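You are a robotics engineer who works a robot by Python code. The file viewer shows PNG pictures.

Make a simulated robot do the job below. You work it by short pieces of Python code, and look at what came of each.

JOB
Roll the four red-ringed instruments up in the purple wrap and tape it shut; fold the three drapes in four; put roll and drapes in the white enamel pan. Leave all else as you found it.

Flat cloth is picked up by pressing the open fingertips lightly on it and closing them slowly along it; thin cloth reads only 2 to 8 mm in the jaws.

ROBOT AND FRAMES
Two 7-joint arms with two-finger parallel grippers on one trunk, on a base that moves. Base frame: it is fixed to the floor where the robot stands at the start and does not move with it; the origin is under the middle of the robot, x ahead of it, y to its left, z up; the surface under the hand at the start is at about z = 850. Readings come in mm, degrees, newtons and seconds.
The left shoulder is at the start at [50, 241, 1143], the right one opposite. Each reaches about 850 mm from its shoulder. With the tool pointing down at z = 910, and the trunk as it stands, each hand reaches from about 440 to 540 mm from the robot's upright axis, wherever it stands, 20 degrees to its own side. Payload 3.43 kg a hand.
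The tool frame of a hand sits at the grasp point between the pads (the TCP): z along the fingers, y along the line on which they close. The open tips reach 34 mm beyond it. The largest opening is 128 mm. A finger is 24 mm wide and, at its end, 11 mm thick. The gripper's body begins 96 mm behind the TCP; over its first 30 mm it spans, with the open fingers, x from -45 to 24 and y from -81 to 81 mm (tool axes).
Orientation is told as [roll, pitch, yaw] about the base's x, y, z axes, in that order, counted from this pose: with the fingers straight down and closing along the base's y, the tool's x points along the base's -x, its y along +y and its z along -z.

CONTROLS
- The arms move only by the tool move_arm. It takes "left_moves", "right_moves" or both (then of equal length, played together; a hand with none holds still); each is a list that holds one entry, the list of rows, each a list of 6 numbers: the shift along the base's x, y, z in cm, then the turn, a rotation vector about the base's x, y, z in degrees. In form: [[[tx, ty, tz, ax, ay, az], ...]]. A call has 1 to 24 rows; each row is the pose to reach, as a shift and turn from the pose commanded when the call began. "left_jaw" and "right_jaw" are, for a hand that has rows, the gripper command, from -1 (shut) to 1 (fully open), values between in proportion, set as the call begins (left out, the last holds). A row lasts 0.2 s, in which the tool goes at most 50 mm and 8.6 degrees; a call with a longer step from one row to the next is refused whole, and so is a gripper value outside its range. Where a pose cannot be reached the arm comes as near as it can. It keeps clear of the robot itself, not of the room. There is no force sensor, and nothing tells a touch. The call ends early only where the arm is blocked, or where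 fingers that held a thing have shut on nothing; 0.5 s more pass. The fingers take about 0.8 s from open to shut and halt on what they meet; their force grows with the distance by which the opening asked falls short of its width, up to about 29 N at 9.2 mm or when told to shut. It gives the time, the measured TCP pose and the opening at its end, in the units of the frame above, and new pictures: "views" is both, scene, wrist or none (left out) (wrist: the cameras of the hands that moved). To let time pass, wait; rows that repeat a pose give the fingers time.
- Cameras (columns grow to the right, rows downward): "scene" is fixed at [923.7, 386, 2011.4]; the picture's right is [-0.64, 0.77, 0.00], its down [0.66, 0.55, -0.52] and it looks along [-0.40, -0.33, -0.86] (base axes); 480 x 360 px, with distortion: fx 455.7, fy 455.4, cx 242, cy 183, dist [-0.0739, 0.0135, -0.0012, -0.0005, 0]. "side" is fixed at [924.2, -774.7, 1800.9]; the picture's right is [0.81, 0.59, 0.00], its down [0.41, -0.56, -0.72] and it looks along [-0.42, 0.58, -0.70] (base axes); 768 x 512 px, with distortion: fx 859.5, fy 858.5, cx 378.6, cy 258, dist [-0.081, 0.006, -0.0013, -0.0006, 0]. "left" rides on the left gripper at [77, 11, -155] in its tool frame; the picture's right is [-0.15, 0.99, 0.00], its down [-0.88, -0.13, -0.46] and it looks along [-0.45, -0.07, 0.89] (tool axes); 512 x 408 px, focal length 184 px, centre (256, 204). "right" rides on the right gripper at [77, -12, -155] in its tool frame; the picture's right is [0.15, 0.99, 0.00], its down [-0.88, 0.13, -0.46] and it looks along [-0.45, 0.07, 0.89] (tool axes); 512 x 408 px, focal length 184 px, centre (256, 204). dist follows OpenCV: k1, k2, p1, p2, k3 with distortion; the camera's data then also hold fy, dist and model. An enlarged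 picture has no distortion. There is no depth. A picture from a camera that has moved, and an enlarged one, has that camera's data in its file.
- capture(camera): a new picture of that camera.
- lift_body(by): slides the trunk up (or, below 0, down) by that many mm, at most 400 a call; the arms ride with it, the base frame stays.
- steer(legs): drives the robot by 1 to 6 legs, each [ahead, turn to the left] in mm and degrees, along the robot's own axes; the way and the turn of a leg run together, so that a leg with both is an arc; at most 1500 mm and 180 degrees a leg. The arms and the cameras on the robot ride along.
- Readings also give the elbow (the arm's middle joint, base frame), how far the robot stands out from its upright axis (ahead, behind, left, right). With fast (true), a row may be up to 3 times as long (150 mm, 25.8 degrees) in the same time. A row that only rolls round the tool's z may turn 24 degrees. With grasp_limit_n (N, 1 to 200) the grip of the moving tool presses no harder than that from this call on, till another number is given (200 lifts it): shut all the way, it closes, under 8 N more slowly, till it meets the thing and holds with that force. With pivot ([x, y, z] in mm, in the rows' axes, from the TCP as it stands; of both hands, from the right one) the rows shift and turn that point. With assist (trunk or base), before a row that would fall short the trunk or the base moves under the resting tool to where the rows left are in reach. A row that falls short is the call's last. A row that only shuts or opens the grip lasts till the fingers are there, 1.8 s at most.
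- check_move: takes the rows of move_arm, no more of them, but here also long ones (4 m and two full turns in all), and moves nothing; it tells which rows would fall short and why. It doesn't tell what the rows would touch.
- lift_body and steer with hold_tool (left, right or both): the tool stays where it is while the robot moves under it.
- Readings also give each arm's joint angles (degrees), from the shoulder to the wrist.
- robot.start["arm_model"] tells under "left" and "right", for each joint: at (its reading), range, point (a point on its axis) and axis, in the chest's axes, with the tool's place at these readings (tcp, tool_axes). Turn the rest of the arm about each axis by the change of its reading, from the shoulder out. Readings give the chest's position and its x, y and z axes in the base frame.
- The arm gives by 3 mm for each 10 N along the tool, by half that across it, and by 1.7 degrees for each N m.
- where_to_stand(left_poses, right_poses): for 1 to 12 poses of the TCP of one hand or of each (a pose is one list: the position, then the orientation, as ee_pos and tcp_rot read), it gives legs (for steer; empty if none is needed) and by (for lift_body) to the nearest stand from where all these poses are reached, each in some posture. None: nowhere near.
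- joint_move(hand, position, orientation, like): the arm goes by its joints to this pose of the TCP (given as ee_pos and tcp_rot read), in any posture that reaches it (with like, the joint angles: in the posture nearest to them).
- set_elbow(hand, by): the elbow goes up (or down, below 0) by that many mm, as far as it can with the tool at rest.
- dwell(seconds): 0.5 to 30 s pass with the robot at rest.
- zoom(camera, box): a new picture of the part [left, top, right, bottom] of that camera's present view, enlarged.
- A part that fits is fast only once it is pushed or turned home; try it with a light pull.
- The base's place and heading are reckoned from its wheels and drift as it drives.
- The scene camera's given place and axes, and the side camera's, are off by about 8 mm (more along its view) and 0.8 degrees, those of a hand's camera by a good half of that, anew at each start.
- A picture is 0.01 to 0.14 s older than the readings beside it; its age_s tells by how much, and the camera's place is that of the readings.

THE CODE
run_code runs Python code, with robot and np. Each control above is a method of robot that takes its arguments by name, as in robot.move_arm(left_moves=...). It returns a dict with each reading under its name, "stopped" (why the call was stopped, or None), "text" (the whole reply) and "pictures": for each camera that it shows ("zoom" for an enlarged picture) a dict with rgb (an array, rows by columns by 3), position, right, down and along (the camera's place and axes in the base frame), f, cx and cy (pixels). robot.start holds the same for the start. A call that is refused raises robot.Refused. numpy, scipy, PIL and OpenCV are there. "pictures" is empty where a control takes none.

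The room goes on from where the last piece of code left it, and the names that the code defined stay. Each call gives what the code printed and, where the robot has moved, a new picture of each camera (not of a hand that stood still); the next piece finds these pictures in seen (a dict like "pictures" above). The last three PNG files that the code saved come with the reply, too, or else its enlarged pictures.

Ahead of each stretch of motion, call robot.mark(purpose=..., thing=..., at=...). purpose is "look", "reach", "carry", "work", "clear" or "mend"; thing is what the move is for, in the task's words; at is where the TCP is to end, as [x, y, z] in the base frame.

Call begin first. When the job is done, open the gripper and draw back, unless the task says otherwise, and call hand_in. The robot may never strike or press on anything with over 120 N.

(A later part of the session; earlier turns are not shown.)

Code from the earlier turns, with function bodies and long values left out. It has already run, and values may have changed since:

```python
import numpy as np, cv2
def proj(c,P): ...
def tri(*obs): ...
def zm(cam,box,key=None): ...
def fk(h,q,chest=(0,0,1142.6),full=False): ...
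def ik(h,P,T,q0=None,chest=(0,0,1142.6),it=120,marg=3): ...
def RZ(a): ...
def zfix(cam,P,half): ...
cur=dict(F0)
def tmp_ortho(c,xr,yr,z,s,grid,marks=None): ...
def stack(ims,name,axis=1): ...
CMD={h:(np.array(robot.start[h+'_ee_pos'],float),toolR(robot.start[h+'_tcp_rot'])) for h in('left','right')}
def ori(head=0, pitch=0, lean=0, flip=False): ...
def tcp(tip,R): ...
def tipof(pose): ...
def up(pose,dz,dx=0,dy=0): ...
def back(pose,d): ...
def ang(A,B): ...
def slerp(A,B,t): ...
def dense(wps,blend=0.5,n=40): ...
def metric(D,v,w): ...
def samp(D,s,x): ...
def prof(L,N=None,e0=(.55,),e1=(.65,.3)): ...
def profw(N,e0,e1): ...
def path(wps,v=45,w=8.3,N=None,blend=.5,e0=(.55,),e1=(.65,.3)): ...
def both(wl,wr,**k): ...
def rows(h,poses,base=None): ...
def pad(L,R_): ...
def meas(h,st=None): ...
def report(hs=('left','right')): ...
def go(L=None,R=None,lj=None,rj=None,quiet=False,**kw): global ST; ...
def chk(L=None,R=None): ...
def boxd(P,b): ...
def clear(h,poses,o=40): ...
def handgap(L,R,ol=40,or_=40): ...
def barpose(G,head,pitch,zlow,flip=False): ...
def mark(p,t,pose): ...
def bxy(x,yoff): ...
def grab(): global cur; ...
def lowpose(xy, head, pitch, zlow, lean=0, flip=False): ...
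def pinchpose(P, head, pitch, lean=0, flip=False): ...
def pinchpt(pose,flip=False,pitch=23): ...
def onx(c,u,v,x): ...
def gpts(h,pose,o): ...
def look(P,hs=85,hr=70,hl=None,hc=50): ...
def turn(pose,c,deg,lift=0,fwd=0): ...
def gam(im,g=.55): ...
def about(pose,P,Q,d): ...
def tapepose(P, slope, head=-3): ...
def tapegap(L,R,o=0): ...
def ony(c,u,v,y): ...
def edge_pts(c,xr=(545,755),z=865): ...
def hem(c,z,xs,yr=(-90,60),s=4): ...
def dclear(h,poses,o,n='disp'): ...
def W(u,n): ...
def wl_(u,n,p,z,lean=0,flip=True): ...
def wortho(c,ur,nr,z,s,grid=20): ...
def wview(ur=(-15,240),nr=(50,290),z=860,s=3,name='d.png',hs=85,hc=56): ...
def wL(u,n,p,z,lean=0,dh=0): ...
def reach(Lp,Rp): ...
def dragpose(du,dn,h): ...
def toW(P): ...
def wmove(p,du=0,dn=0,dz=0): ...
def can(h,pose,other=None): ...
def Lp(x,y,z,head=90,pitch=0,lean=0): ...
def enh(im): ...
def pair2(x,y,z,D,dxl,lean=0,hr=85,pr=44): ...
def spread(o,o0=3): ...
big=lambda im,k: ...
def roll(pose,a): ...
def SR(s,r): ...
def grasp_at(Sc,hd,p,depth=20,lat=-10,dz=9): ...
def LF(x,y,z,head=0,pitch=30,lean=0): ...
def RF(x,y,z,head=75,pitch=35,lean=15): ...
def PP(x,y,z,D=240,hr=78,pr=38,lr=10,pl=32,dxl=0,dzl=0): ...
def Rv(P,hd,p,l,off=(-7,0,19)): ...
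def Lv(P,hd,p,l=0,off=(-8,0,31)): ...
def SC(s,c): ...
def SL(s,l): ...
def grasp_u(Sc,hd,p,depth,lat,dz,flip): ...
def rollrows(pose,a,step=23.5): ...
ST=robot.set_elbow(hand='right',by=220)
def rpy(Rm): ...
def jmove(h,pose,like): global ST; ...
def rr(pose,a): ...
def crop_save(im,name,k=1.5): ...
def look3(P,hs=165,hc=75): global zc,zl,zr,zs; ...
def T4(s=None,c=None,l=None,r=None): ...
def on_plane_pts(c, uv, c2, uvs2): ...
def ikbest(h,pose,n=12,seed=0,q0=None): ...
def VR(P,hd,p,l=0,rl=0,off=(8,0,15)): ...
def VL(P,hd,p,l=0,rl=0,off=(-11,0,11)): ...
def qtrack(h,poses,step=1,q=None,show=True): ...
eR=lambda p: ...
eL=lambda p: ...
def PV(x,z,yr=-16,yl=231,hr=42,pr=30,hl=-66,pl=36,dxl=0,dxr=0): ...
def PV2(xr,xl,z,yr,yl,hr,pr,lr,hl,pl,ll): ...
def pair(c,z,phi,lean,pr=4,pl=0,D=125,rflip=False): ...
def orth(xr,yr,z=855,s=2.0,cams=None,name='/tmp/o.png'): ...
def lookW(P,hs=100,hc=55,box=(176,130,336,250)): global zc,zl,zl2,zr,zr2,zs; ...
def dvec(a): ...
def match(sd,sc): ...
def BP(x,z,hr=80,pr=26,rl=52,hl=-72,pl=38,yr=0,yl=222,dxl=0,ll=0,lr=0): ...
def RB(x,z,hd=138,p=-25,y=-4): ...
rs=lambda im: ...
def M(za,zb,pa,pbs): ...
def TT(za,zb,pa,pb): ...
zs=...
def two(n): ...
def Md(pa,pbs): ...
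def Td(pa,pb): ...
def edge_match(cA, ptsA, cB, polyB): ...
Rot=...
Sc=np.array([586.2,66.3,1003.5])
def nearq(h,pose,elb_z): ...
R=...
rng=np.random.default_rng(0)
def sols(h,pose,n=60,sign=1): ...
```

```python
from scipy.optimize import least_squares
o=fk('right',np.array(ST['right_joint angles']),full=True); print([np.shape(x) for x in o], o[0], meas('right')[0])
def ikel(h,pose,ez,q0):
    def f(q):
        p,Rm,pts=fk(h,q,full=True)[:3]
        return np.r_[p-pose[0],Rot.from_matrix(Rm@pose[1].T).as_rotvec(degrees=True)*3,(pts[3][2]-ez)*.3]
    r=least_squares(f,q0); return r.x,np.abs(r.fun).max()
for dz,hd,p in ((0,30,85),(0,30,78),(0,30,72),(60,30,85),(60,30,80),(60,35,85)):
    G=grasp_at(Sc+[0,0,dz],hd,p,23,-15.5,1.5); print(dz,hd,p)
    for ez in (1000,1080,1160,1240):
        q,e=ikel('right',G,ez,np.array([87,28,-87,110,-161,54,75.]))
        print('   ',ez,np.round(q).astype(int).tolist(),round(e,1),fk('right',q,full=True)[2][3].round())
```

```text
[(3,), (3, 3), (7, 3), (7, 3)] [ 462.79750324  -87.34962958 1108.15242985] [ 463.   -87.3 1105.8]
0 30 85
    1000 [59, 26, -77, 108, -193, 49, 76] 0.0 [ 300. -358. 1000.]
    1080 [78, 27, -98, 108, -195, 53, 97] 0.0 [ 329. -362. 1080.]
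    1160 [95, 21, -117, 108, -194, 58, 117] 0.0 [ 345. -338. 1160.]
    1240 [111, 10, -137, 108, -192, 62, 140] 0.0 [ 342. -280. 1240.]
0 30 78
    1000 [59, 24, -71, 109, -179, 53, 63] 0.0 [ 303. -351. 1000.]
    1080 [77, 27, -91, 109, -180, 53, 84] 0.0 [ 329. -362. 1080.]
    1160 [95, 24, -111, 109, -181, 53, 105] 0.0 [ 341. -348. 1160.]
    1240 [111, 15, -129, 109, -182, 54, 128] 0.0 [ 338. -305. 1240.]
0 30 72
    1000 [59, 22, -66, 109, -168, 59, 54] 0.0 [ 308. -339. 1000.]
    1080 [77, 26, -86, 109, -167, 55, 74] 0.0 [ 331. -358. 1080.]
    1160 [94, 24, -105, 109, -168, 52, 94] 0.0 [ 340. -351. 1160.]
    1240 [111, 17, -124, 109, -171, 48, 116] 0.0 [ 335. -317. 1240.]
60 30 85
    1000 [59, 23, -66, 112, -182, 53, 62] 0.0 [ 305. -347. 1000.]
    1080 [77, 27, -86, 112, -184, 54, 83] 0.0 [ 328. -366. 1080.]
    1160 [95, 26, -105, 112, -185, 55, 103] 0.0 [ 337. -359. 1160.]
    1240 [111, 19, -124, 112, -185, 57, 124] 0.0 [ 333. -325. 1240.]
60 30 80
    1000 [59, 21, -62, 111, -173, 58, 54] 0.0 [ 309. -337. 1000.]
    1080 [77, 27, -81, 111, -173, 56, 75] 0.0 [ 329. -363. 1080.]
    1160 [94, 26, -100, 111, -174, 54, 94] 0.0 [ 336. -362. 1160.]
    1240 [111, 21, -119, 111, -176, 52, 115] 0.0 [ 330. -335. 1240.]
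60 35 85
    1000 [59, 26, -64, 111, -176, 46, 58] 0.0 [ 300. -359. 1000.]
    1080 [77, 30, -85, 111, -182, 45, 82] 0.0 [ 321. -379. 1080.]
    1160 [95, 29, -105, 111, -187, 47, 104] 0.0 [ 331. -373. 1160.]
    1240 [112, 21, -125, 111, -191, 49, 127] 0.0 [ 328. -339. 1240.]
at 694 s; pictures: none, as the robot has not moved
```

```python
for P,hd,p in (((550,110,1320),-72,45),((560,120,1315),-78,45),((545,100,1320),-75,52)):
    EL=Lp(*P,hd,p)
    L=path([CMD['left'],EL],v=30,w=7,e0=(.4,.75),e1=(.7,.45,.2))
    print(P,hd,p,round(ang(EL[1],CMD['left'][1]))); chk(L); qtrack('left',L,3)
```

```text
(550, 110, 1320) -72 45 65
chk 12 every row is in reach
   [124, 3, -84, 55, -107, 103, 158] 0.0 0.0 [305.0, 236.0, 1319.0]
   [123, 12, -74, 56, -97, 102, 155] 0.0 0.0 [304.0, 285.0, 1316.0]
   [121, 19, -64, 52, -85, 103, 152] 0.0 0.0 [303.0, 323.0, 1304.0]
   [118, 23, -56, 47, -75, 104, 151] 0.0 0.0 [303.0, 347.0, 1288.0]
   [117, 24, -54, 46, -72, 104, 150] 0.0 0.0 [304.0, 352.0, 1283.0]
(560, 120, 1315) -78 45 67
chk 13 every row is in reach
   [124, 3, -84, 55, -107, 103, 158] 0.3 0.0 [305.0, 235.0, 1319.0]
   [123, 11, -75, 54, -98, 102, 153] 0.0 0.0 [305.0, 281.0, 1316.0]
   [121, 17, -66, 49, -87, 103, 146] 0.0 0.0 [304.0, 313.0, 1306.0]
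   [119, 19, -58, 38, -76, 106, 140] 0.0 0.0 [305.0, 327.0, 1298.0]
   [119, 19, -55, 32, -72, 109, 137] 0.0 0.0 [306.0, 328.0, 1296.0]
   [119, 19, -55, 32, -72, 109, 137] 0.0 0.0 [306.0, 328.0, 1296.0]
(545, 100, 1320) -75 52 71
chk 13 every row is in reach
   [124, 3, -84, 55, -107, 103, 158] 0.0 0.0 [306.0, 236.0, 1319.0]
   [123, 12, -74, 58, -98, 101, 156] 0.0 0.0 [305.0, 289.0, 1313.0]
   [119, 20, -64, 58, -86, 100, 154] 0.0 0.0 [305.0, 332.0, 1295.0]
   [114, 26, -54, 55, -74, 99, 152] 0.0 0.0 [306.0, 362.0, 1270.0]
   [111, 28, -50, 54, -68, 99, 151] 0.1 0.0 [307.0, 372.0, 1257.0]
   [111, 28, -50, 54, -68, 99, 151] 0.1 0.0 [307.0, 372.0, 1257.0]
at 694 s; pictures: scene, side
```

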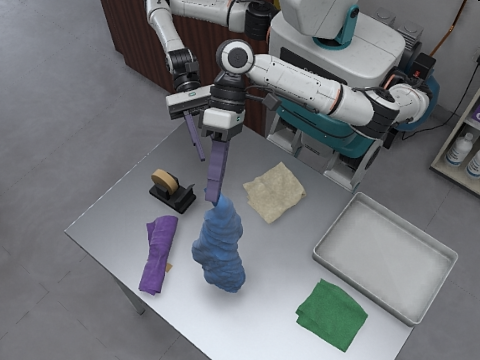

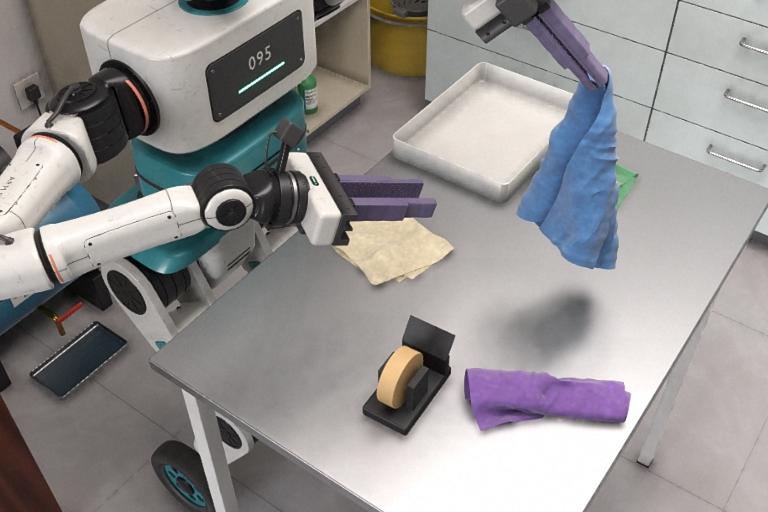

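```python
EL=Lp(555,95,1315,-60,43)
L=path([CMD['left'],EL],v=30,w=7,e0=(.4,.75),e1=(.7,.45,.2))
t=chk(L); qtrack('left',L,100)
if 'every row' in t:
    mark('work','blue drape',EL)
    go(L); robot.dwell(seconds=1.0)
    look3((555,90,1110),165,85)
    u,v=proj(cur['right'],(550,80,1060))[0]
    zr2=zm('right',[u-100,v-80,u+100,v+80]); crop_save(gam(zr2['rgb'],.75),'/tmp/c.png',2)
```

```text
chk 12 every row is in reach
   [124, 2, -84, 54, -107, 103, 158] 0.2 0.0 [305.0, 234.0, 1319.0]
   [116, 25, -56, 57, -77, 99, 167] 0.1 0.0 [302.0, 358.0, 1281.0]
t 696.5 rows 12 chest z 1140.1
  left tip [ 554.8   94.8 1314.7] err [-0.  -0.3 -0.2] 0.4 open 1.9 q [117, 25, -56, 56, -77, 100, 166]
at 700 s; pictures: scene, left, side, a.png, b.png, c.png
```

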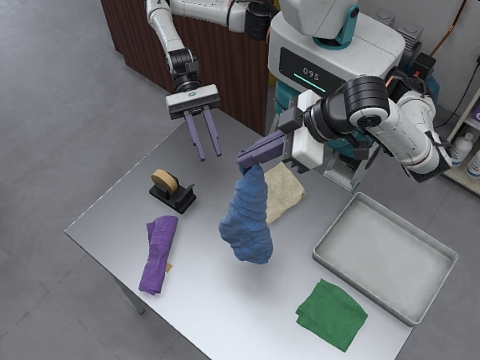

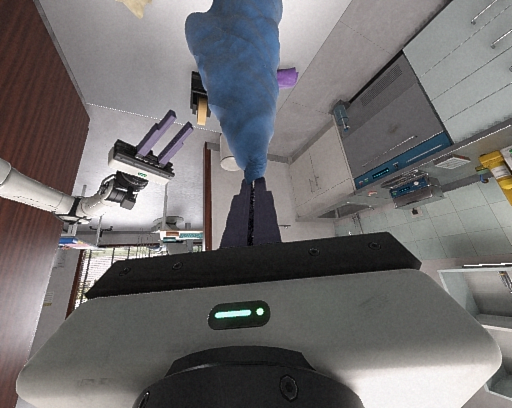

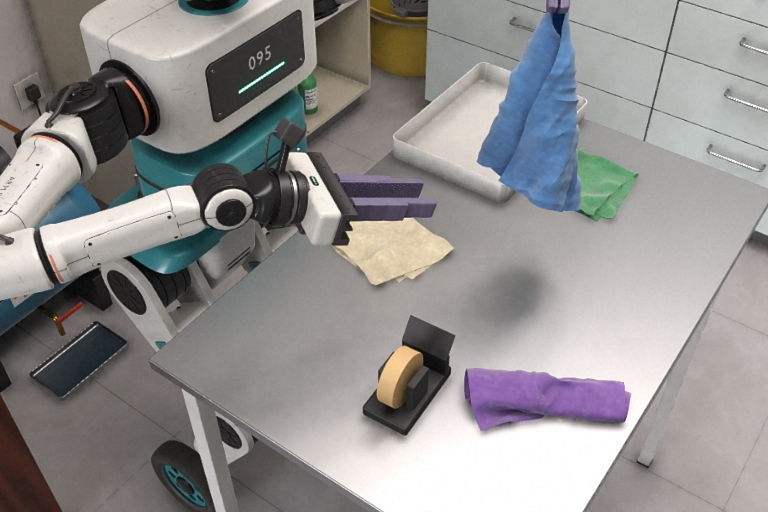

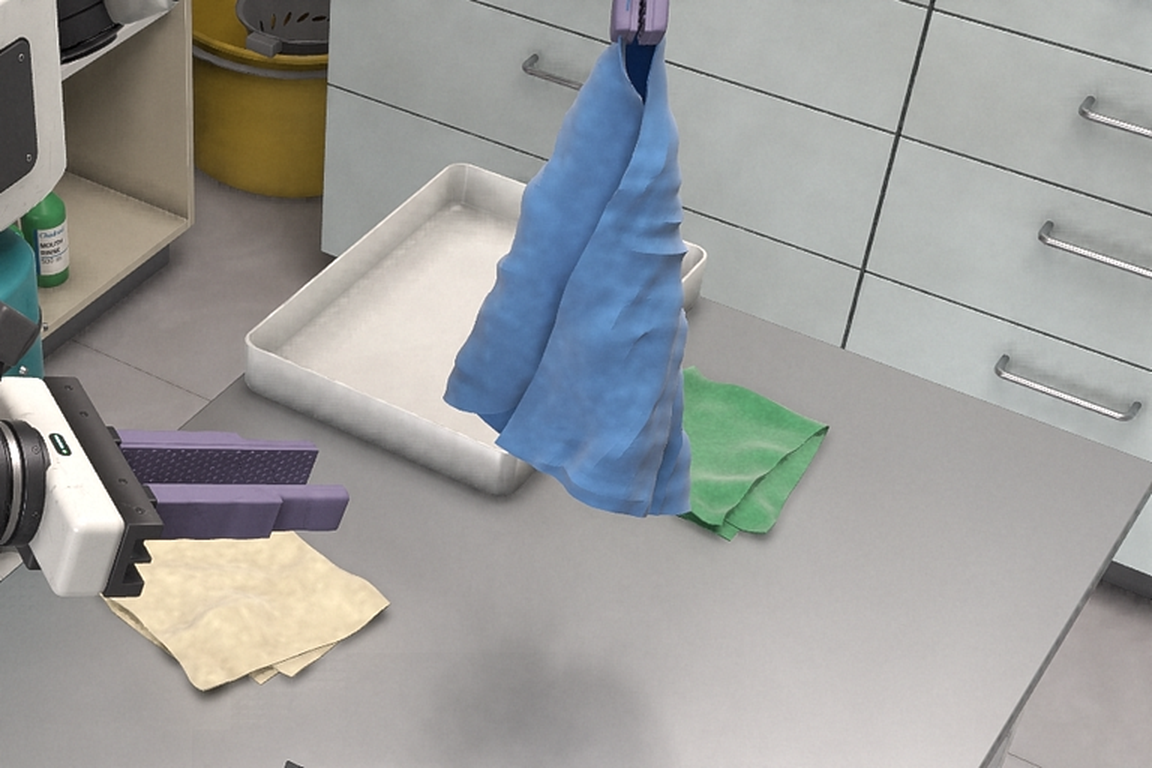

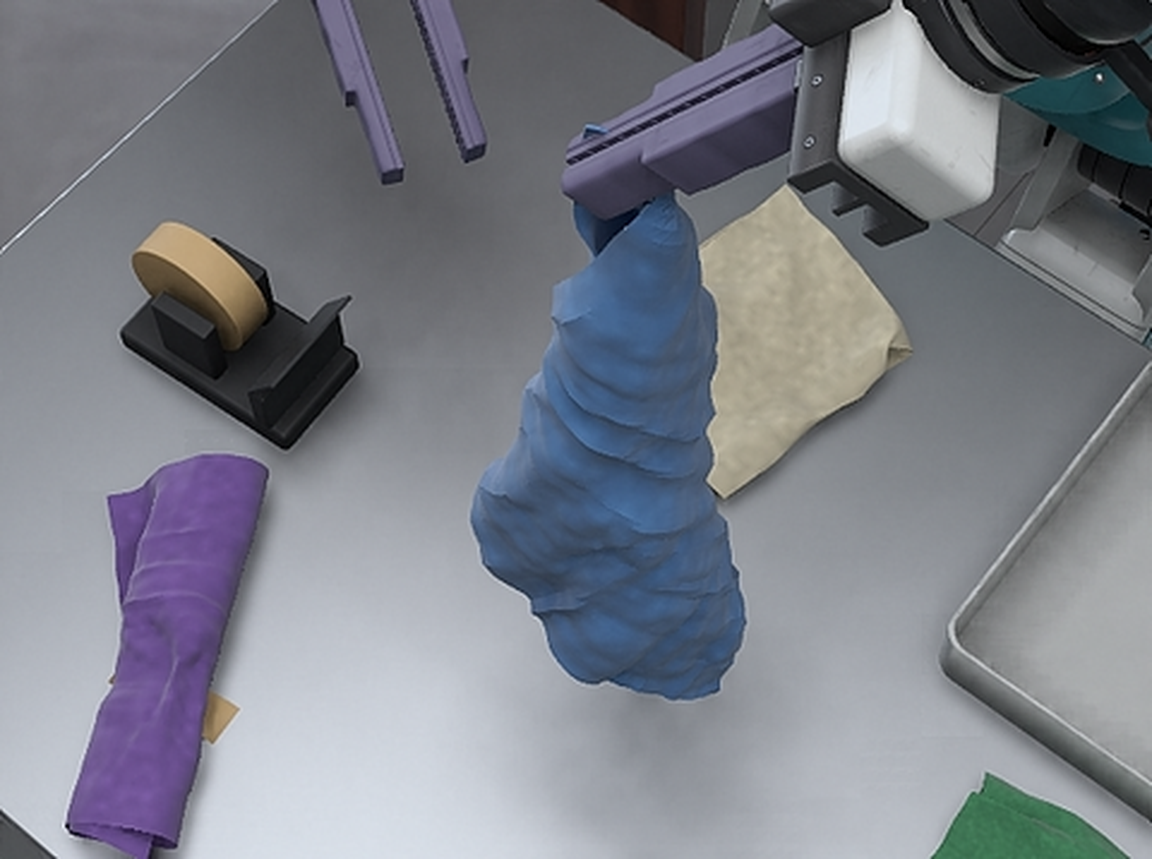

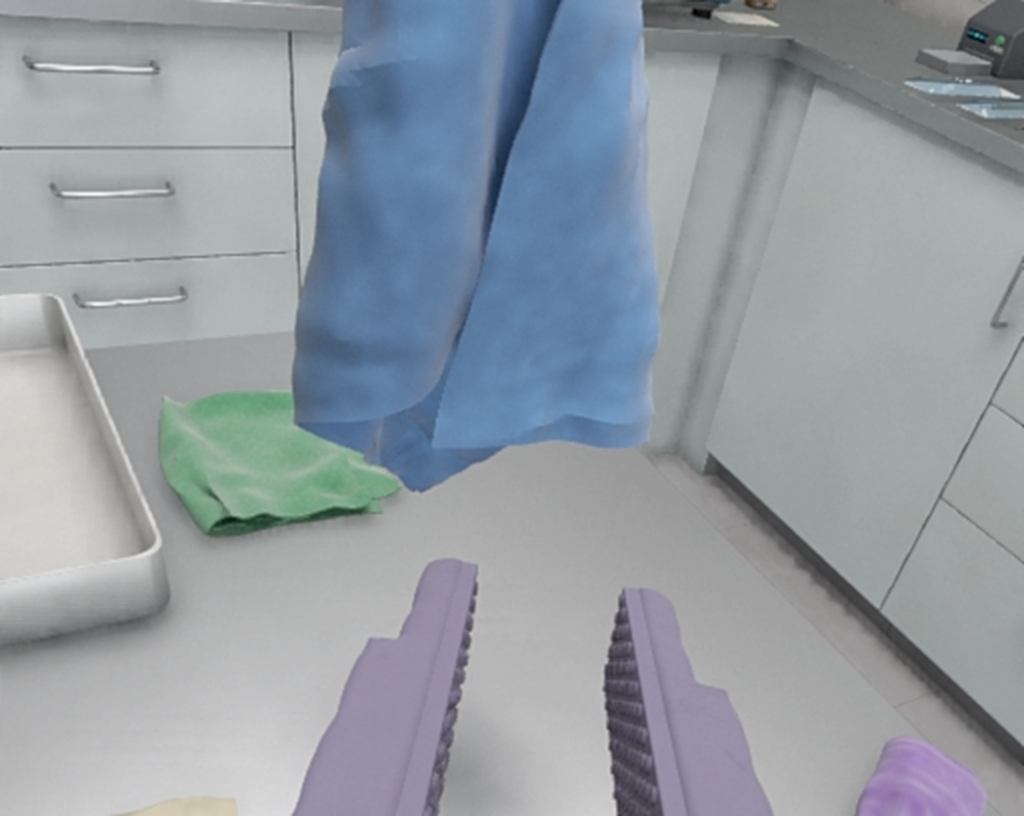

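```python
N1=tri((zs,497/1.5,443/1.5),(zr2,432/2,446/2))[0]; print(N1)
zs2=zfix('side',N1+[10,0,15],56); crop_save(gam(zs2['rgb'],.8),'/tmp/a.png',1.5)
u,v=proj(cur['right'],N1+[10,0,15])[0]
zr3=zm('right',[u-42,v-34,u+42,v+34]); crop_save(gam(zr3['rgb'],.7),'/tmp/b.png',2)
```

```text
[ 513.9   73.3 1050.8]
at 700 s; pictures: a.png, b.png
```

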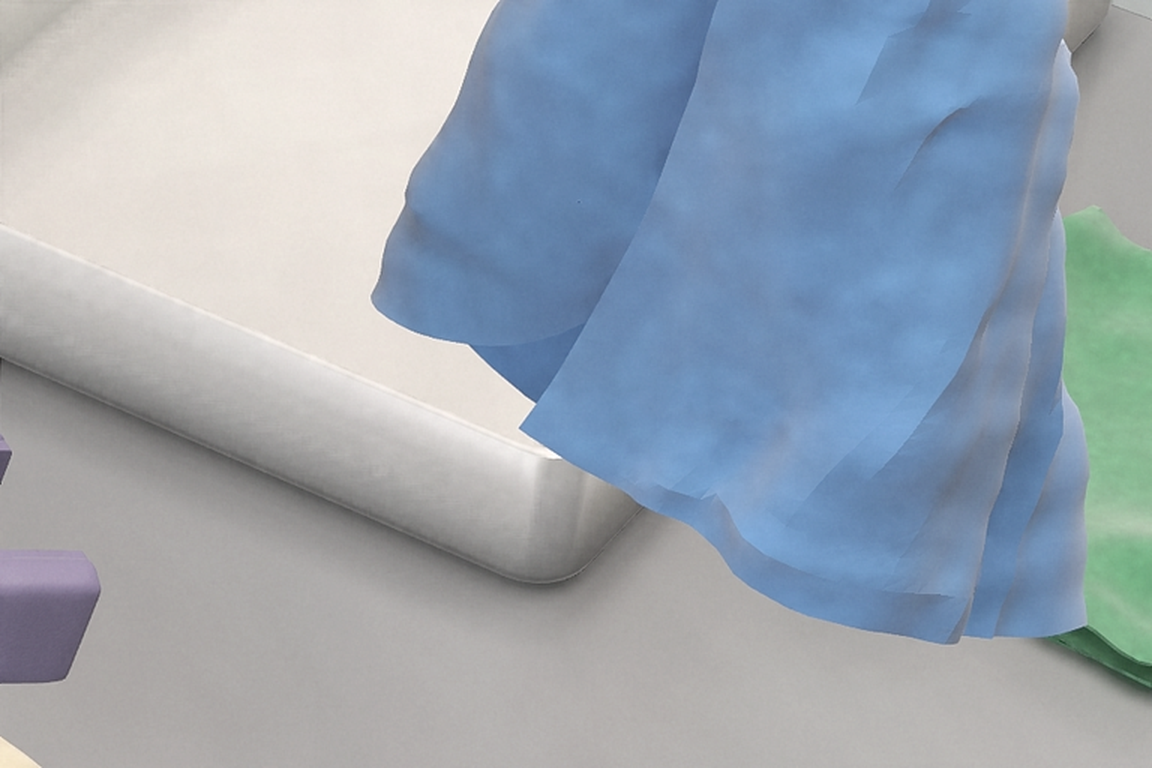

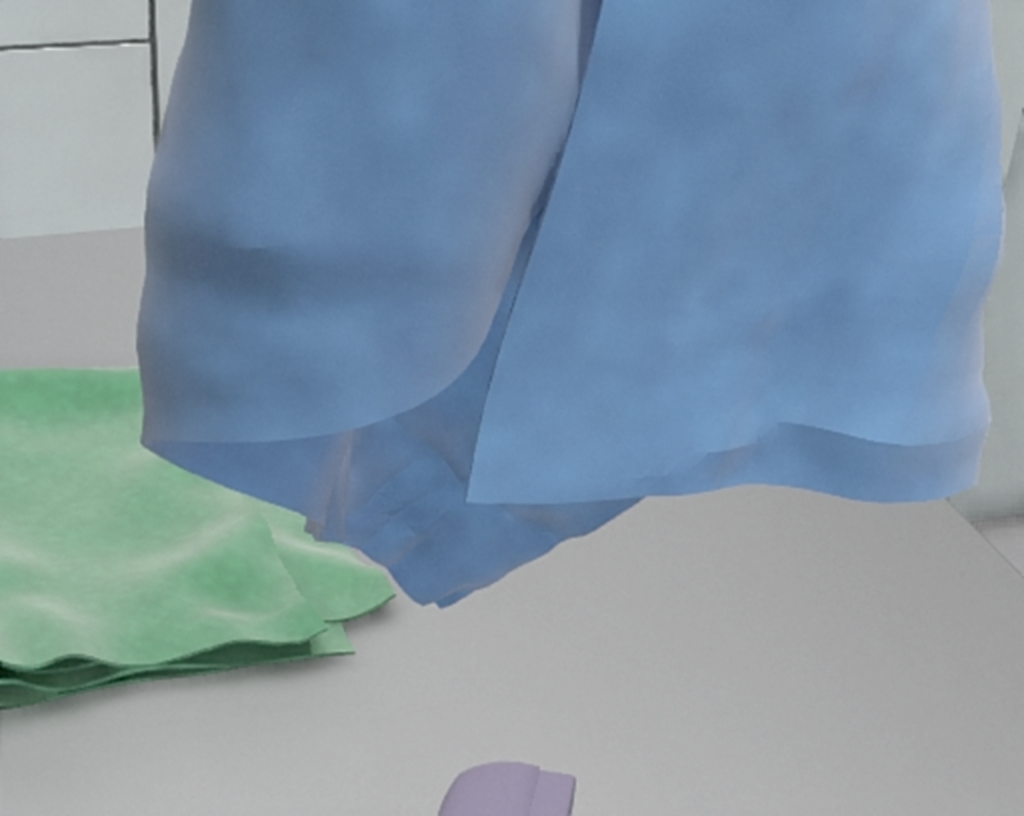

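```python
print('N1',tri((zs2,519/1.5,427/1.5),(zr3,467/2,501/2)))
print('hem'); edge_match(zr3,np.array([(520,503),(590,502),(680,495),(780,485)])/2,zs2,np.array([(519,427),(560,455),(610,480),(650,510),(700,535),(735,575),(790,610)])/1.5)
print('edge'); edge_match(zr3,np.array([(473,460),(487,390),(515,290),(560,165)])/2,zs2,np.array([(519,427),(555,375),(590,318),(640,225),(675,140),(698,75)])/1.5)
print('lobe'); edge_match(zr3,np.array([(143,443),(230,442),(320,435),(390,415),(450,382),(485,345)])/2,zs2,np.array([(375,285),(372,300),(400,325),(440,342),(480,346),(540,340),(585,325),(640,300)])/1.5)
Sc=tri((zs2,519/1.5,427/1.5),(zr3,467/2,501/2))[0]
for dx,dy in ((0,0),(60,0),(60,-40),(80,-60)):
  print(dx,dy,can('left',up(CMD['left'],0,dx,dy)))
  for hd,p in ((30,72),(40,76),(25,65),(40,82)):
    G=grasp_at(Sc+[dx,dy,0],hd,p,23,-12,3)
    q,e=ikel('right',G,1130,np.array([87,28,-87,110,-161,54,75.])); print('   ',hd,p,np.round(q).astype(int).tolist(),round(e,1))
```

```text
N1 (array([ 512.8,   71.6, 1051.7]), array([0.3, 0.3]))
hem
[260. 252.] [([522.0, 72.3, 1049.0], 0.0), ([522.0, 72.3, 1049.0], 0.0)] min 0.0
[295. 251.] [([534.7, 73.7, 1046.1], 0.0), ([534.9, 74.0, 1045.9], 0.0)] min 0.0
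[340. 248.] [([546.2, 66.7, 1049.6], 0.0), ([546.7, 67.4, 1049.0], 0.0)] min 0.0
[390. 242.] [([561.3, 62.5, 1051.2], 0.0), ([561.3, 62.5, 1051.2], 0.0)] min 0.0
edge
[236. 230.] [([514.5, 73.4, 1056.8], 0.0), ([514.5, 73.4, 1056.8], 0.0)] min 0.0
[244. 195.] [([517.5, 76.4, 1065.7], 0.1), ([517.6, 76.7, 1065.8], 0.1)] min 0.1
[258. 145.] [([522.0, 78.6, 1079.4], 0.1), ([522.0, 78.9, 1079.4], 0.1)] min 0.1
[280.  82.] [([527.4, 78.8, 1097.0], 0.1), ([527.4, 78.8, 1097.0], 0.1)] min 0.1
lobe
[ 72. 222.] [([469.7, 85.2, 1059.7], 0.0), ([489.8, 151.5, 1018.8], 0.1)] min 0.0
[115. 221.] [([478.2, 73.7, 1065.1], 0.0), ([494.3, 119.8, 1036.3], 0.0)] min 0.0
[160. 218.] [([489.2, 69.0, 1067.2], 0.0), ([496.5, 87.4, 1055.6], 0.0)] min 0.0
[195. 208.] [([496.6, 62.7, 1072.6], 0.0), ([498.7, 67.7, 1069.5], 0.0)] min 0.0
[225. 191.] [([498.6, 48.9, 1084.6], 0.0), ([507.3, 67.4, 1073.4], 0.0)] min 0.0
[242. 172.] [([497.9, 38.3, 1095.3], 0.0), ([515.2, 73.5, 1074.7], 0.0)] min 0.0
0 0 ok
    30 72 [87, 25, -88, 123, -162, 70, 81] 0.0
    40 76 [87, 33, -92, 123, -167, 52, 81] 0.0
    25 65 [87, 20, -82, 120, -152, 79, 77] 0.0
    40 82 [88, 33, -98, 124, -182, 51, 92] 0.0
60 0 ok
    30 72 [87, 25, -88, 112, -160, 59, 77] 0.0
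    40 76 [87, 31, -91, 111, -164, 41, 76] 0.0
    25 65 [87, 20, -82, 109, -150, 69, 71] 0.0
    40 82 [88, 31, -97, 111, -180, 40, 91] 0.0
60 -40 ok
    30 72 [87, 33, -88, 116, -159, 56, 75] 0.0
    40 76 [87, 38, -91, 114, -162, 38, 74] 0.0
    25 65 [87, 28, -82, 113, -149, 67, 69] 0.0
    40 82 [88, 39, -97, 115, -181, 36, 91] 0.0
80 -60 joint 4 at its end (1 is at the shoulder); short by 9.0 mm and 0.0 deg
    30 72 [87, 35, -88, 113, -157, 51, 72] 0.0
    40 76 [87, 40, -91, 111, -159, 33, 71] 0.0
    25 65 [87, 31, -81, 111, -147, 63, 66] 0.0
    40 82 [88, 41, -97, 111, -181, 31, 90] 0.0
at 700 s; pictures: scene, side
```

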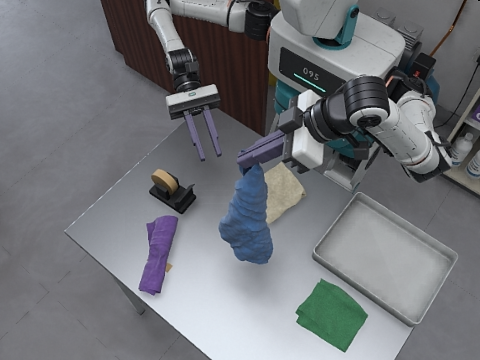

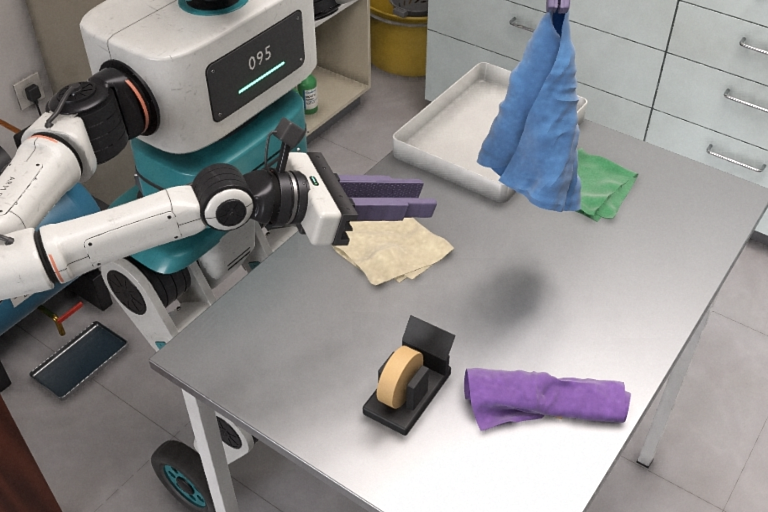

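```python
G=grasp_at(Sc,35,70,23,-15,-3)
wr=[CMD['right'],up(back(G,62),-9),up(back(G,30),-6),G]
R=path(wr,v=28,w=6,e1=(.6,.3))
t=chk(R=R); qtrack('right',R,2); print(tipof(G).round(1)); handgap([CMD['left']],R,3,38)
```

```text
chk 8 every row is in reach
   [97, 67, -90, 131, -108, 23, 25] 0.0 0.0 [188.0, -519.0, 1159.0]
   [90, 52, -85, 136, -145, 45, 65] 0.0 0.0 [255.0, -474.0, 1145.0]
   [87, 35, -85, 133, -156, 66, 76] 0.0 0.0 [316.0, -401.0, 1131.0]
   [86, 30, -86, 124, -157, 63, 75] 0.2 0.0 [328.0, -378.0, 1126.0]
   [86, 29, -87, 123, -157, 62, 75] 0.1 0.0 [331.0, -373.0, 1125.0]
[ 540.2   72.5 1048.7]
handgap (np.float64(175.0), 7, 'fing', 'cam')
at 700 s; pictures: scene, side
```

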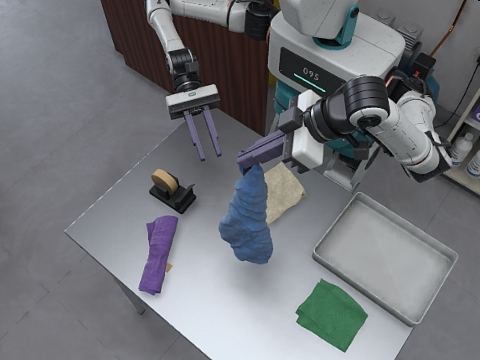

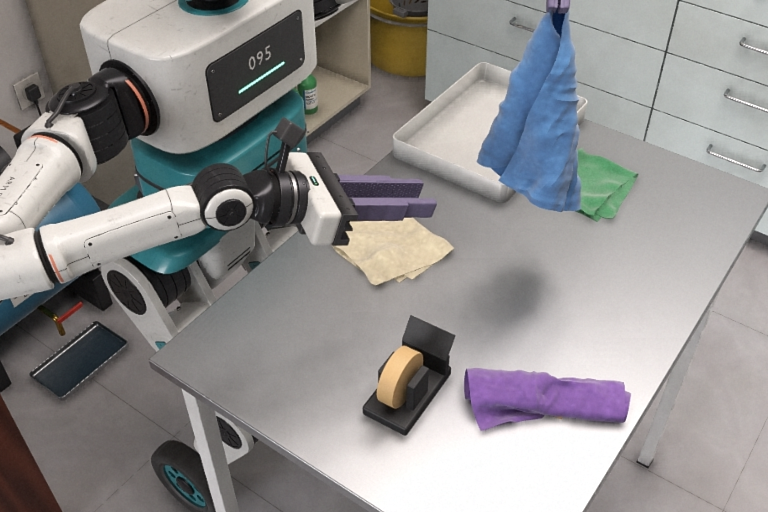

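```python
mark('reach','blue drape',G)
go(R=R,rj=38)
lookW(Sc+[10,0,12],60,40)
crop_save(gam(zr2['rgb'],.7),'/tmp/c.png',2); print(ST['right_elbow'])
```

```text
t 702.4 rows 8 chest z 1141.4
  right tip [ 540.    73.  1048.8] err [-0.3  0.5  0.1] 0.1 open 38.1 q [81, 28, -81, 122, -157, 64, 70]
[330.0, -370.0, 1099.0]
at 704 s; pictures: scene, right, side, a.png, b.png, c.png
```

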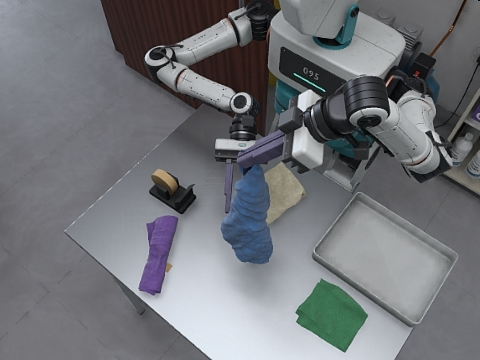

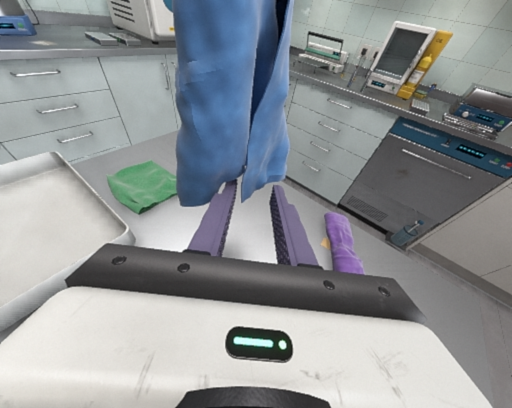

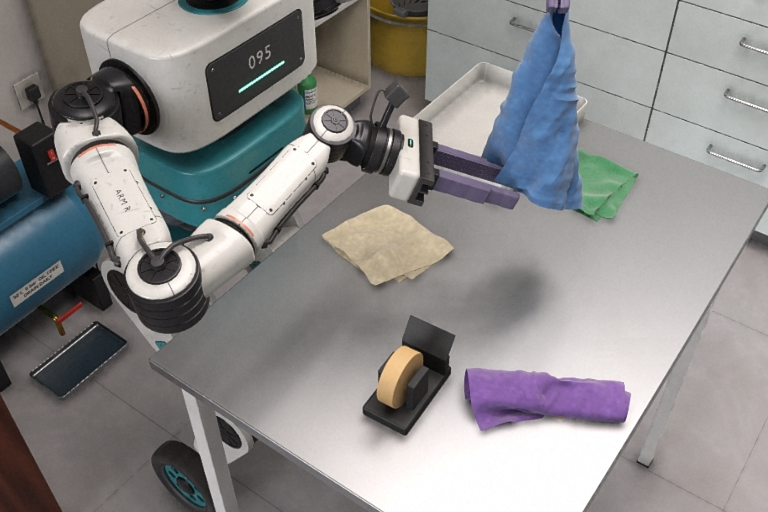

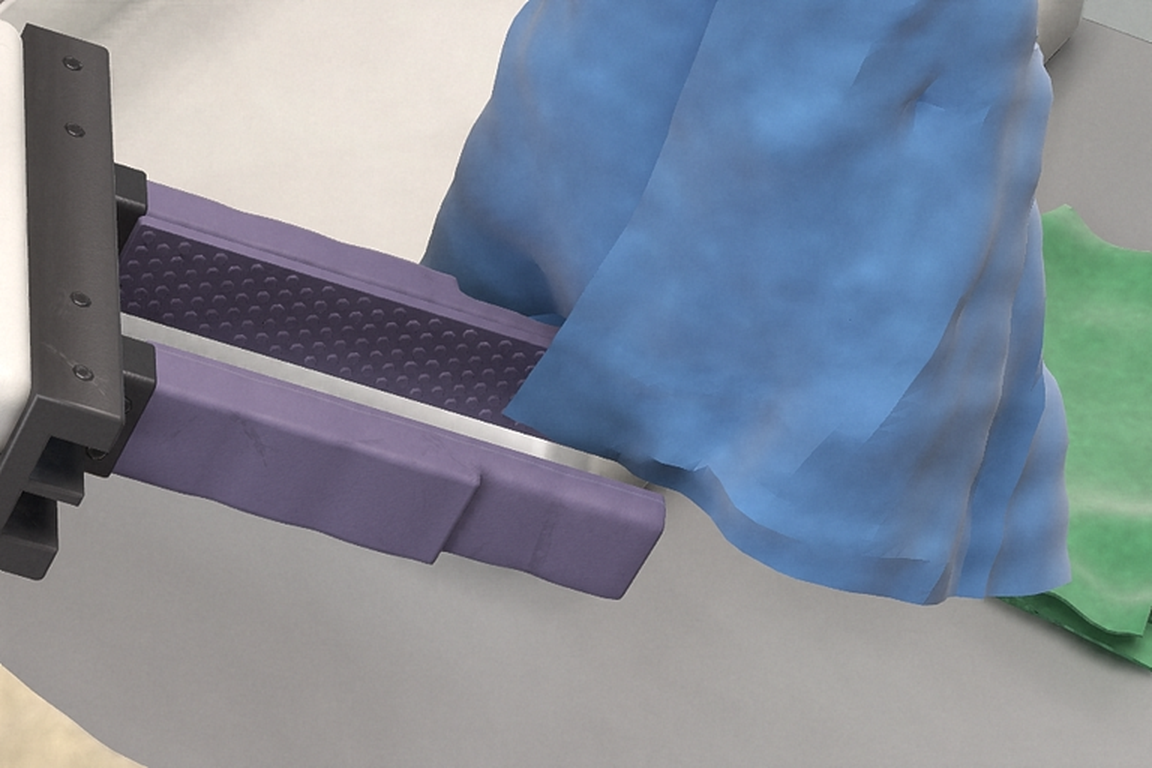

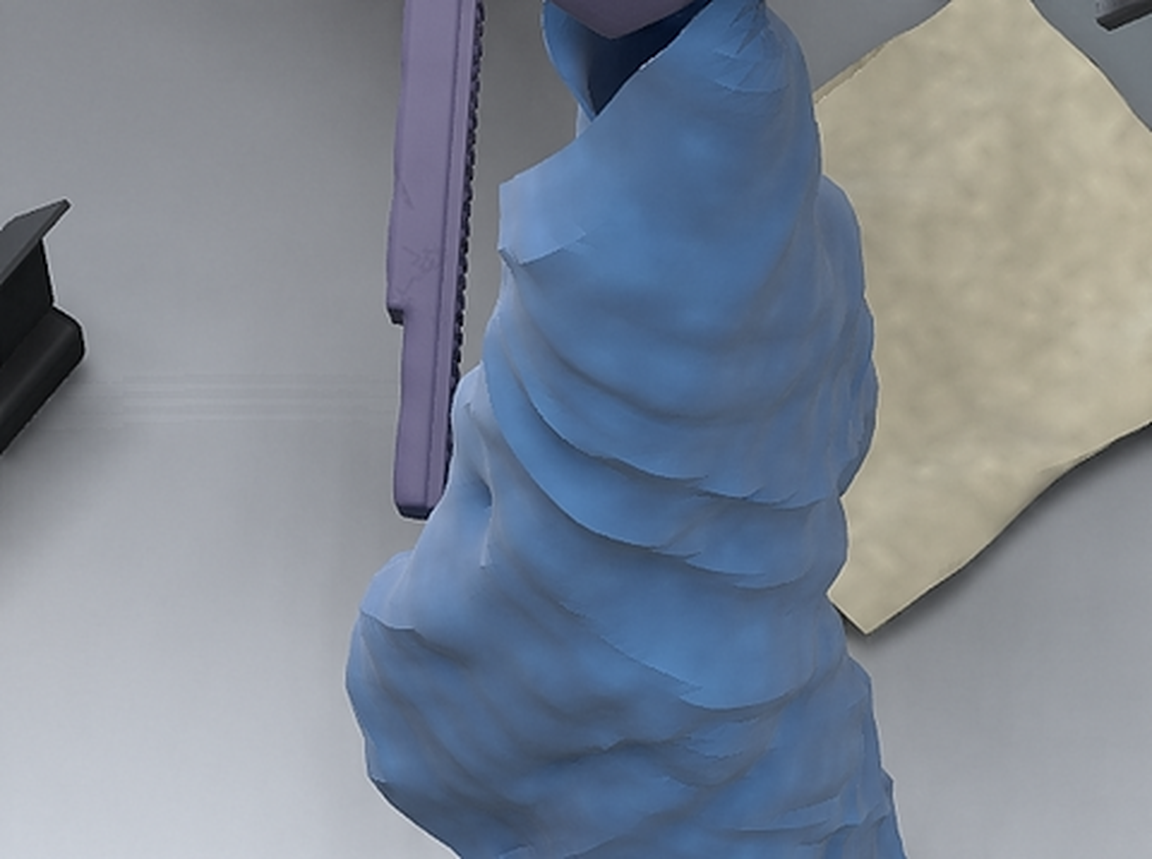

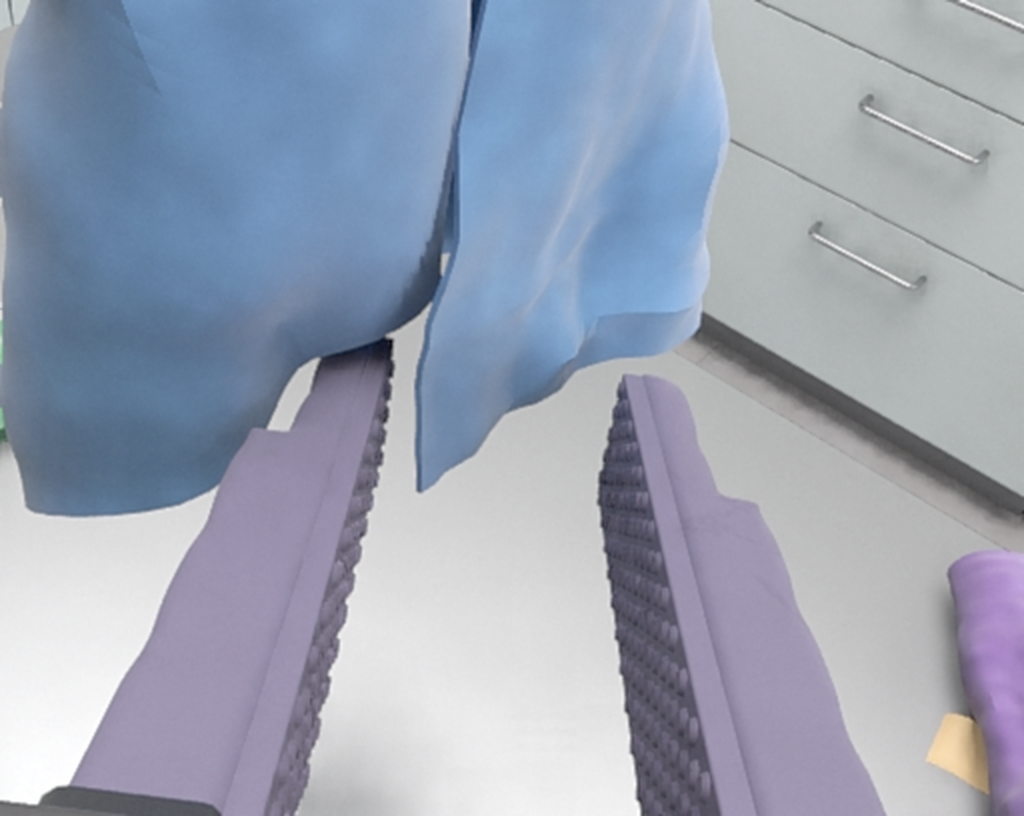

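```python
P,res=tri((zs,503/1.5,413/1.5),(zr2,421/2,490/2)); m=meas('right'); loc=m[1].T@(P-m[0]); print(P,res,'tool',loc.round(1))
if loc[0]<4 and loc[2]<20:
    go(rj=0,grasp_limit_n=18)
    lookW(Sc+[10,0,12],60,40); crop_save(gam(zr2['rgb'],.7),'/tmp/c.png',2)
```

```text
[ 509.2   66.8 1053.6] [0.4 0.4] tool [ -5.3 -12.5   5.3]
t 706.2 rows 1 chest z 1141.4
  right tip [ 540.3   72.4 1048.9] err [0.  0.  0.2] 0.2 open 1.9 q [81, 28, -81, 122, -157, 64, 70]
at 706 s; pictures: scene, right, side, a.png, b.png, c.png
```

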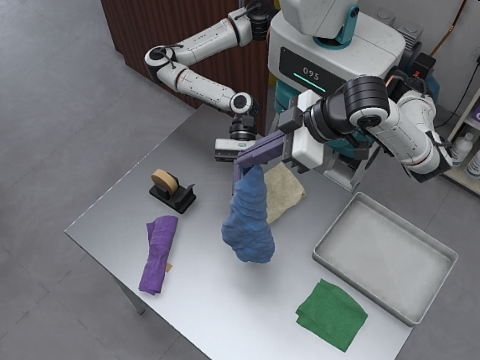

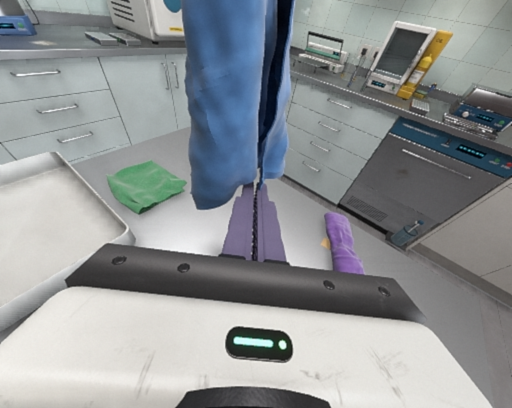

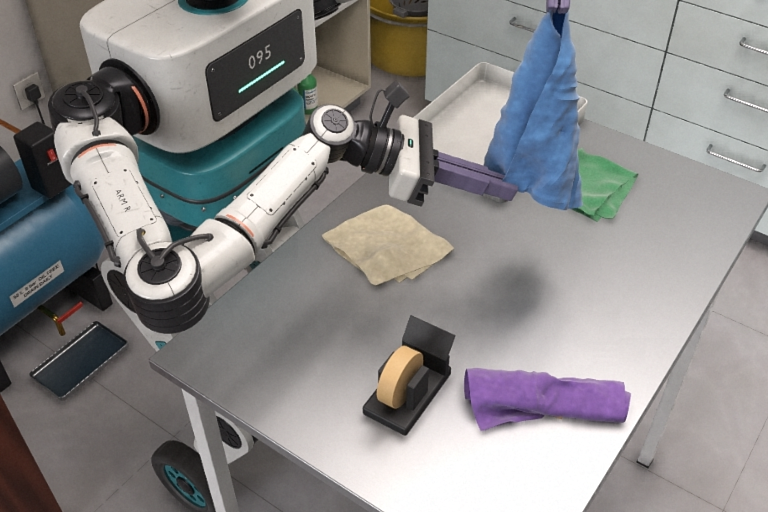

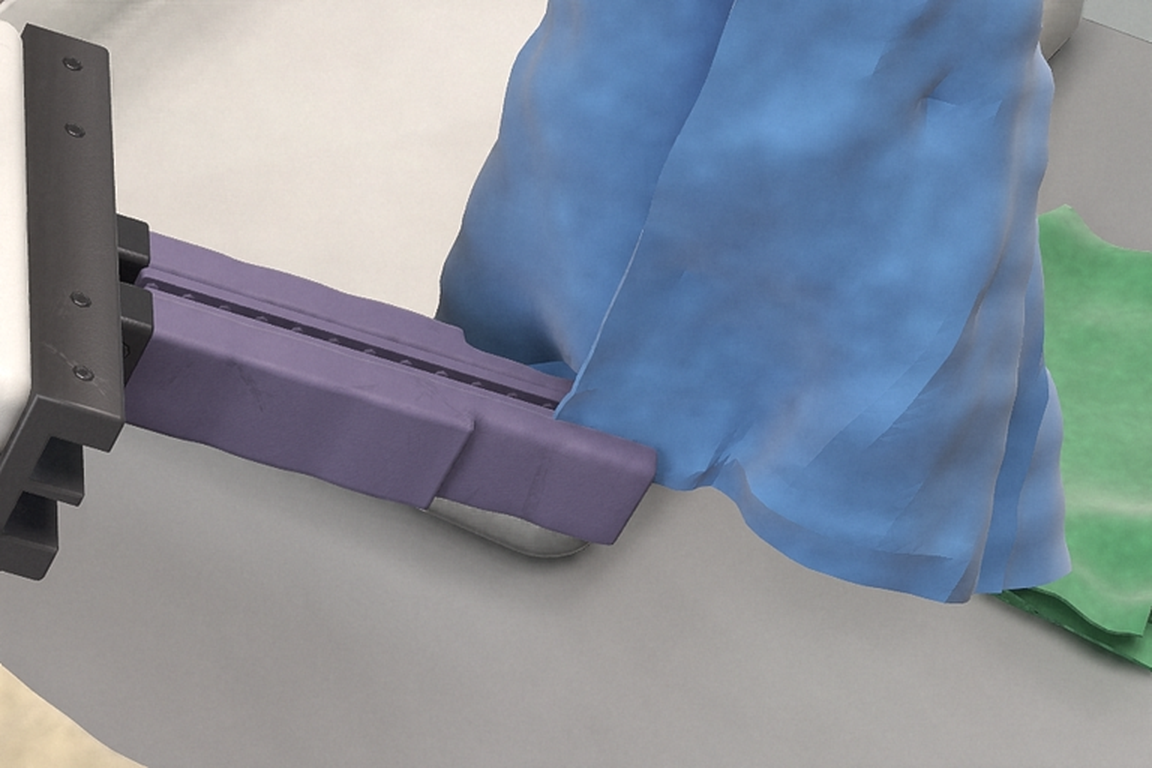

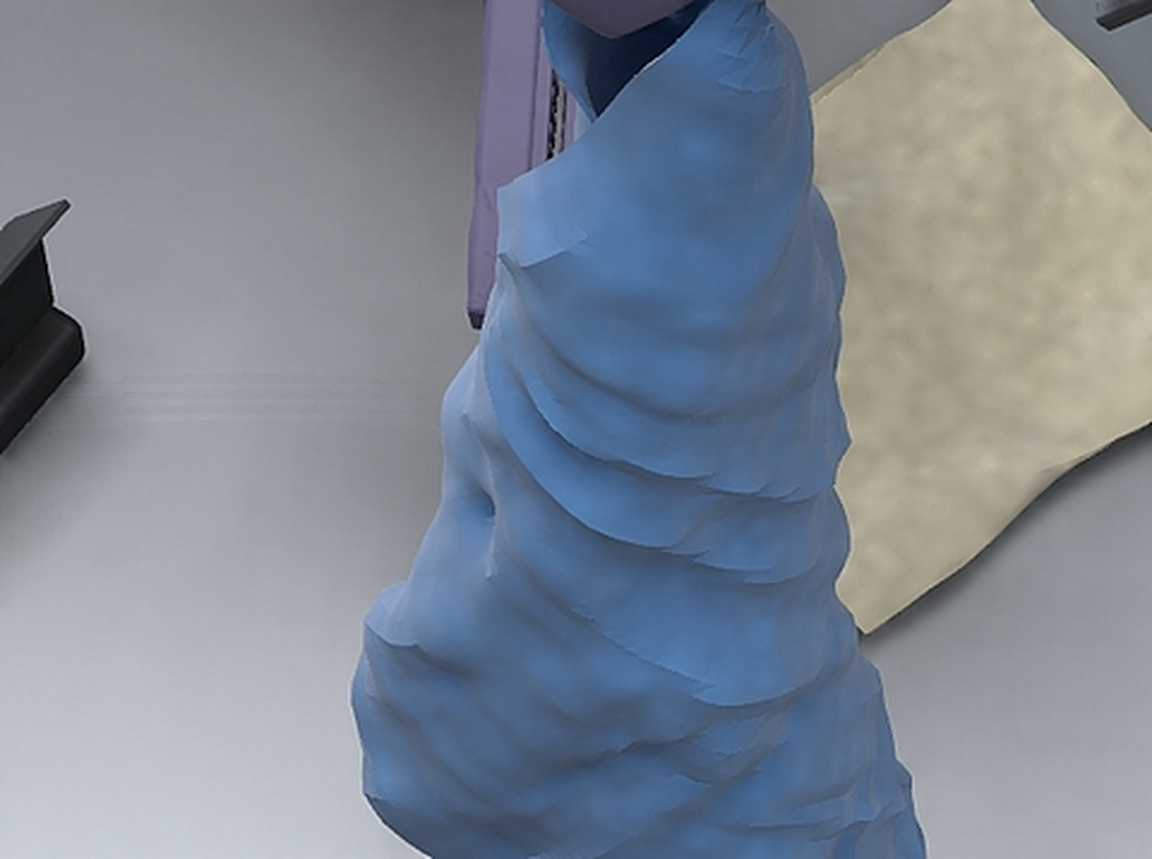

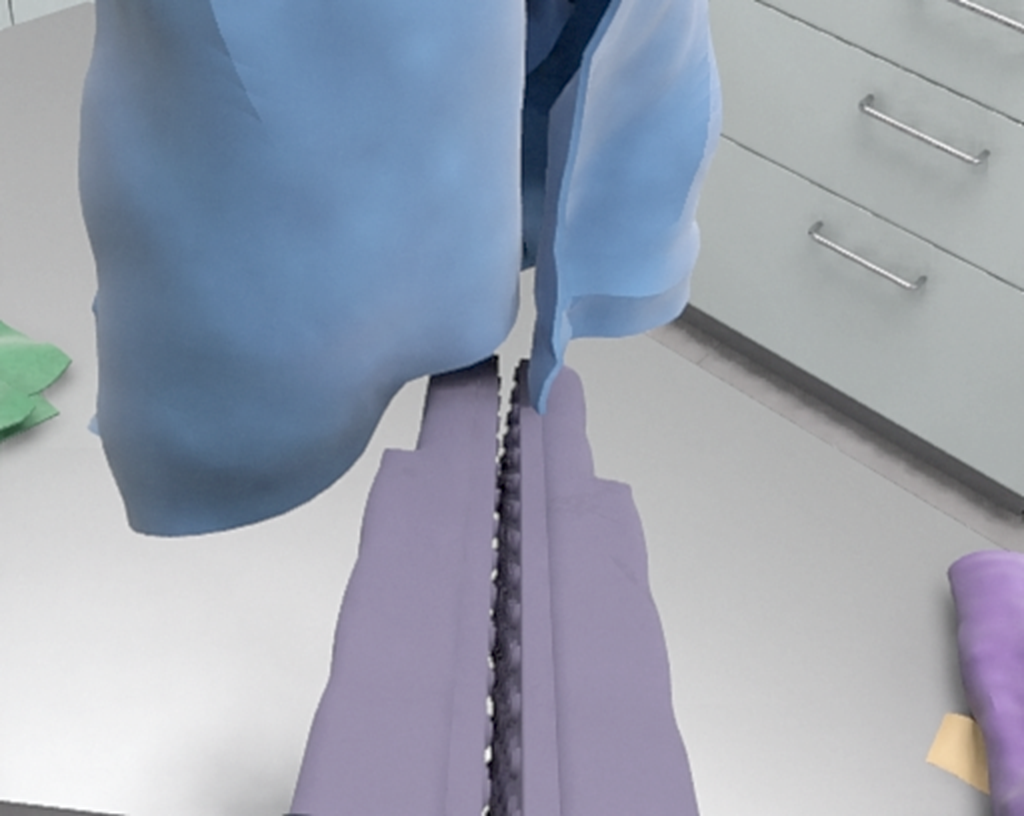

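```python
oL=np.array([-13,0,18.]); oR=np.array([-5,0,5.])
def CL(P,hd,p,rl,l=0):
    Rm=ori(hd,p,l,True)@RZ(-rl); return (np.array(P,float)-Rm@oL,Rm)
def CR(P,hd,p,l=0):
    Rm=ori(hd,p,l,True); return (np.array(P,float)-Rm@oR,Rm)
vL=lambda p:p[0]+p[1]@oL; vR=lambda p:p[0]+p[1]@oR
print(vL(CMD['left']).round(),vR(CMD['right']).round(),np.linalg.norm(vL(CMD['left'])-vR(CMD['right'])))
EL=CL((500,245,1150),-68,50,95); ER=CR((500,-35,1150),72,22,15)
wl=[CMD['left'],CL((530,180,1275),-64,48,140),EL]; wr=[CMD['right'],CR((505,5,1115),50,48,5),ER]
L,R=both(wl,wr,v=26,w=7.5,e0=(.4,.75),e1=(.7,.45,.2))
chk(L,R); qtrack('left',L,4); qtrack('right',R,4); handgap(L,R,3,3)
print([round(np.linalg.norm(vL(a)-vR(b))) for a,b in zip(L,R)])
```

```text
[ 554.   96. 1336.] [ 517.   56. 1054.] 287.01631873046534
chk 15 every row is in reach
   [116, 27, -55, 59, -77, 99, 164] 0.1 0.0 [301.0, 366.0, 1275.0]
   [106, 38, -50, 71, -74, 97, 135] 0.0 0.0 [289.0, 422.0, 1225.0]
   [94, 49, -44, 81, -71, 95, 102] 0.0 0.0 [262.0, 466.0, 1171.0]
   [80, 58, -39, 88, -67, 91, 68] 0.0 0.0 [225.0, 497.0, 1127.0]
   [77, 59, -38, 89, -67, 90, 62] 0.0 0.0 [218.0, 502.0, 1121.0]
   [82, 29, -81, 122, -153, 63, 67] 0.0 0.0 [328.0, -375.0, 1109.0]
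   [97, 34, -79, 116, -115, 61, 42] 0.0 0.0 [314.0, -400.0, 1180.0]
   [106, 32, -77, 104, -91, 72, 16] 0.0 0.0 [311.0, -389.0, 1222.0]
   [111, 27, -77, 93, -83, 86, -2] 0.0 0.0 [314.0, -363.0, 1251.0]
   [112, 26, -78, 91, -82, 88, -5] 0.0 0.0 [315.0, -358.0, 1256.0]
handgap (np.float64(156.4), 3, 'fing', 'cam')
[280, 269, 256, 246, 239, 234, 233, 233, 236, 241, 249, 261, 270, 277, 280]
at 706 s; pictures: scene, side
```

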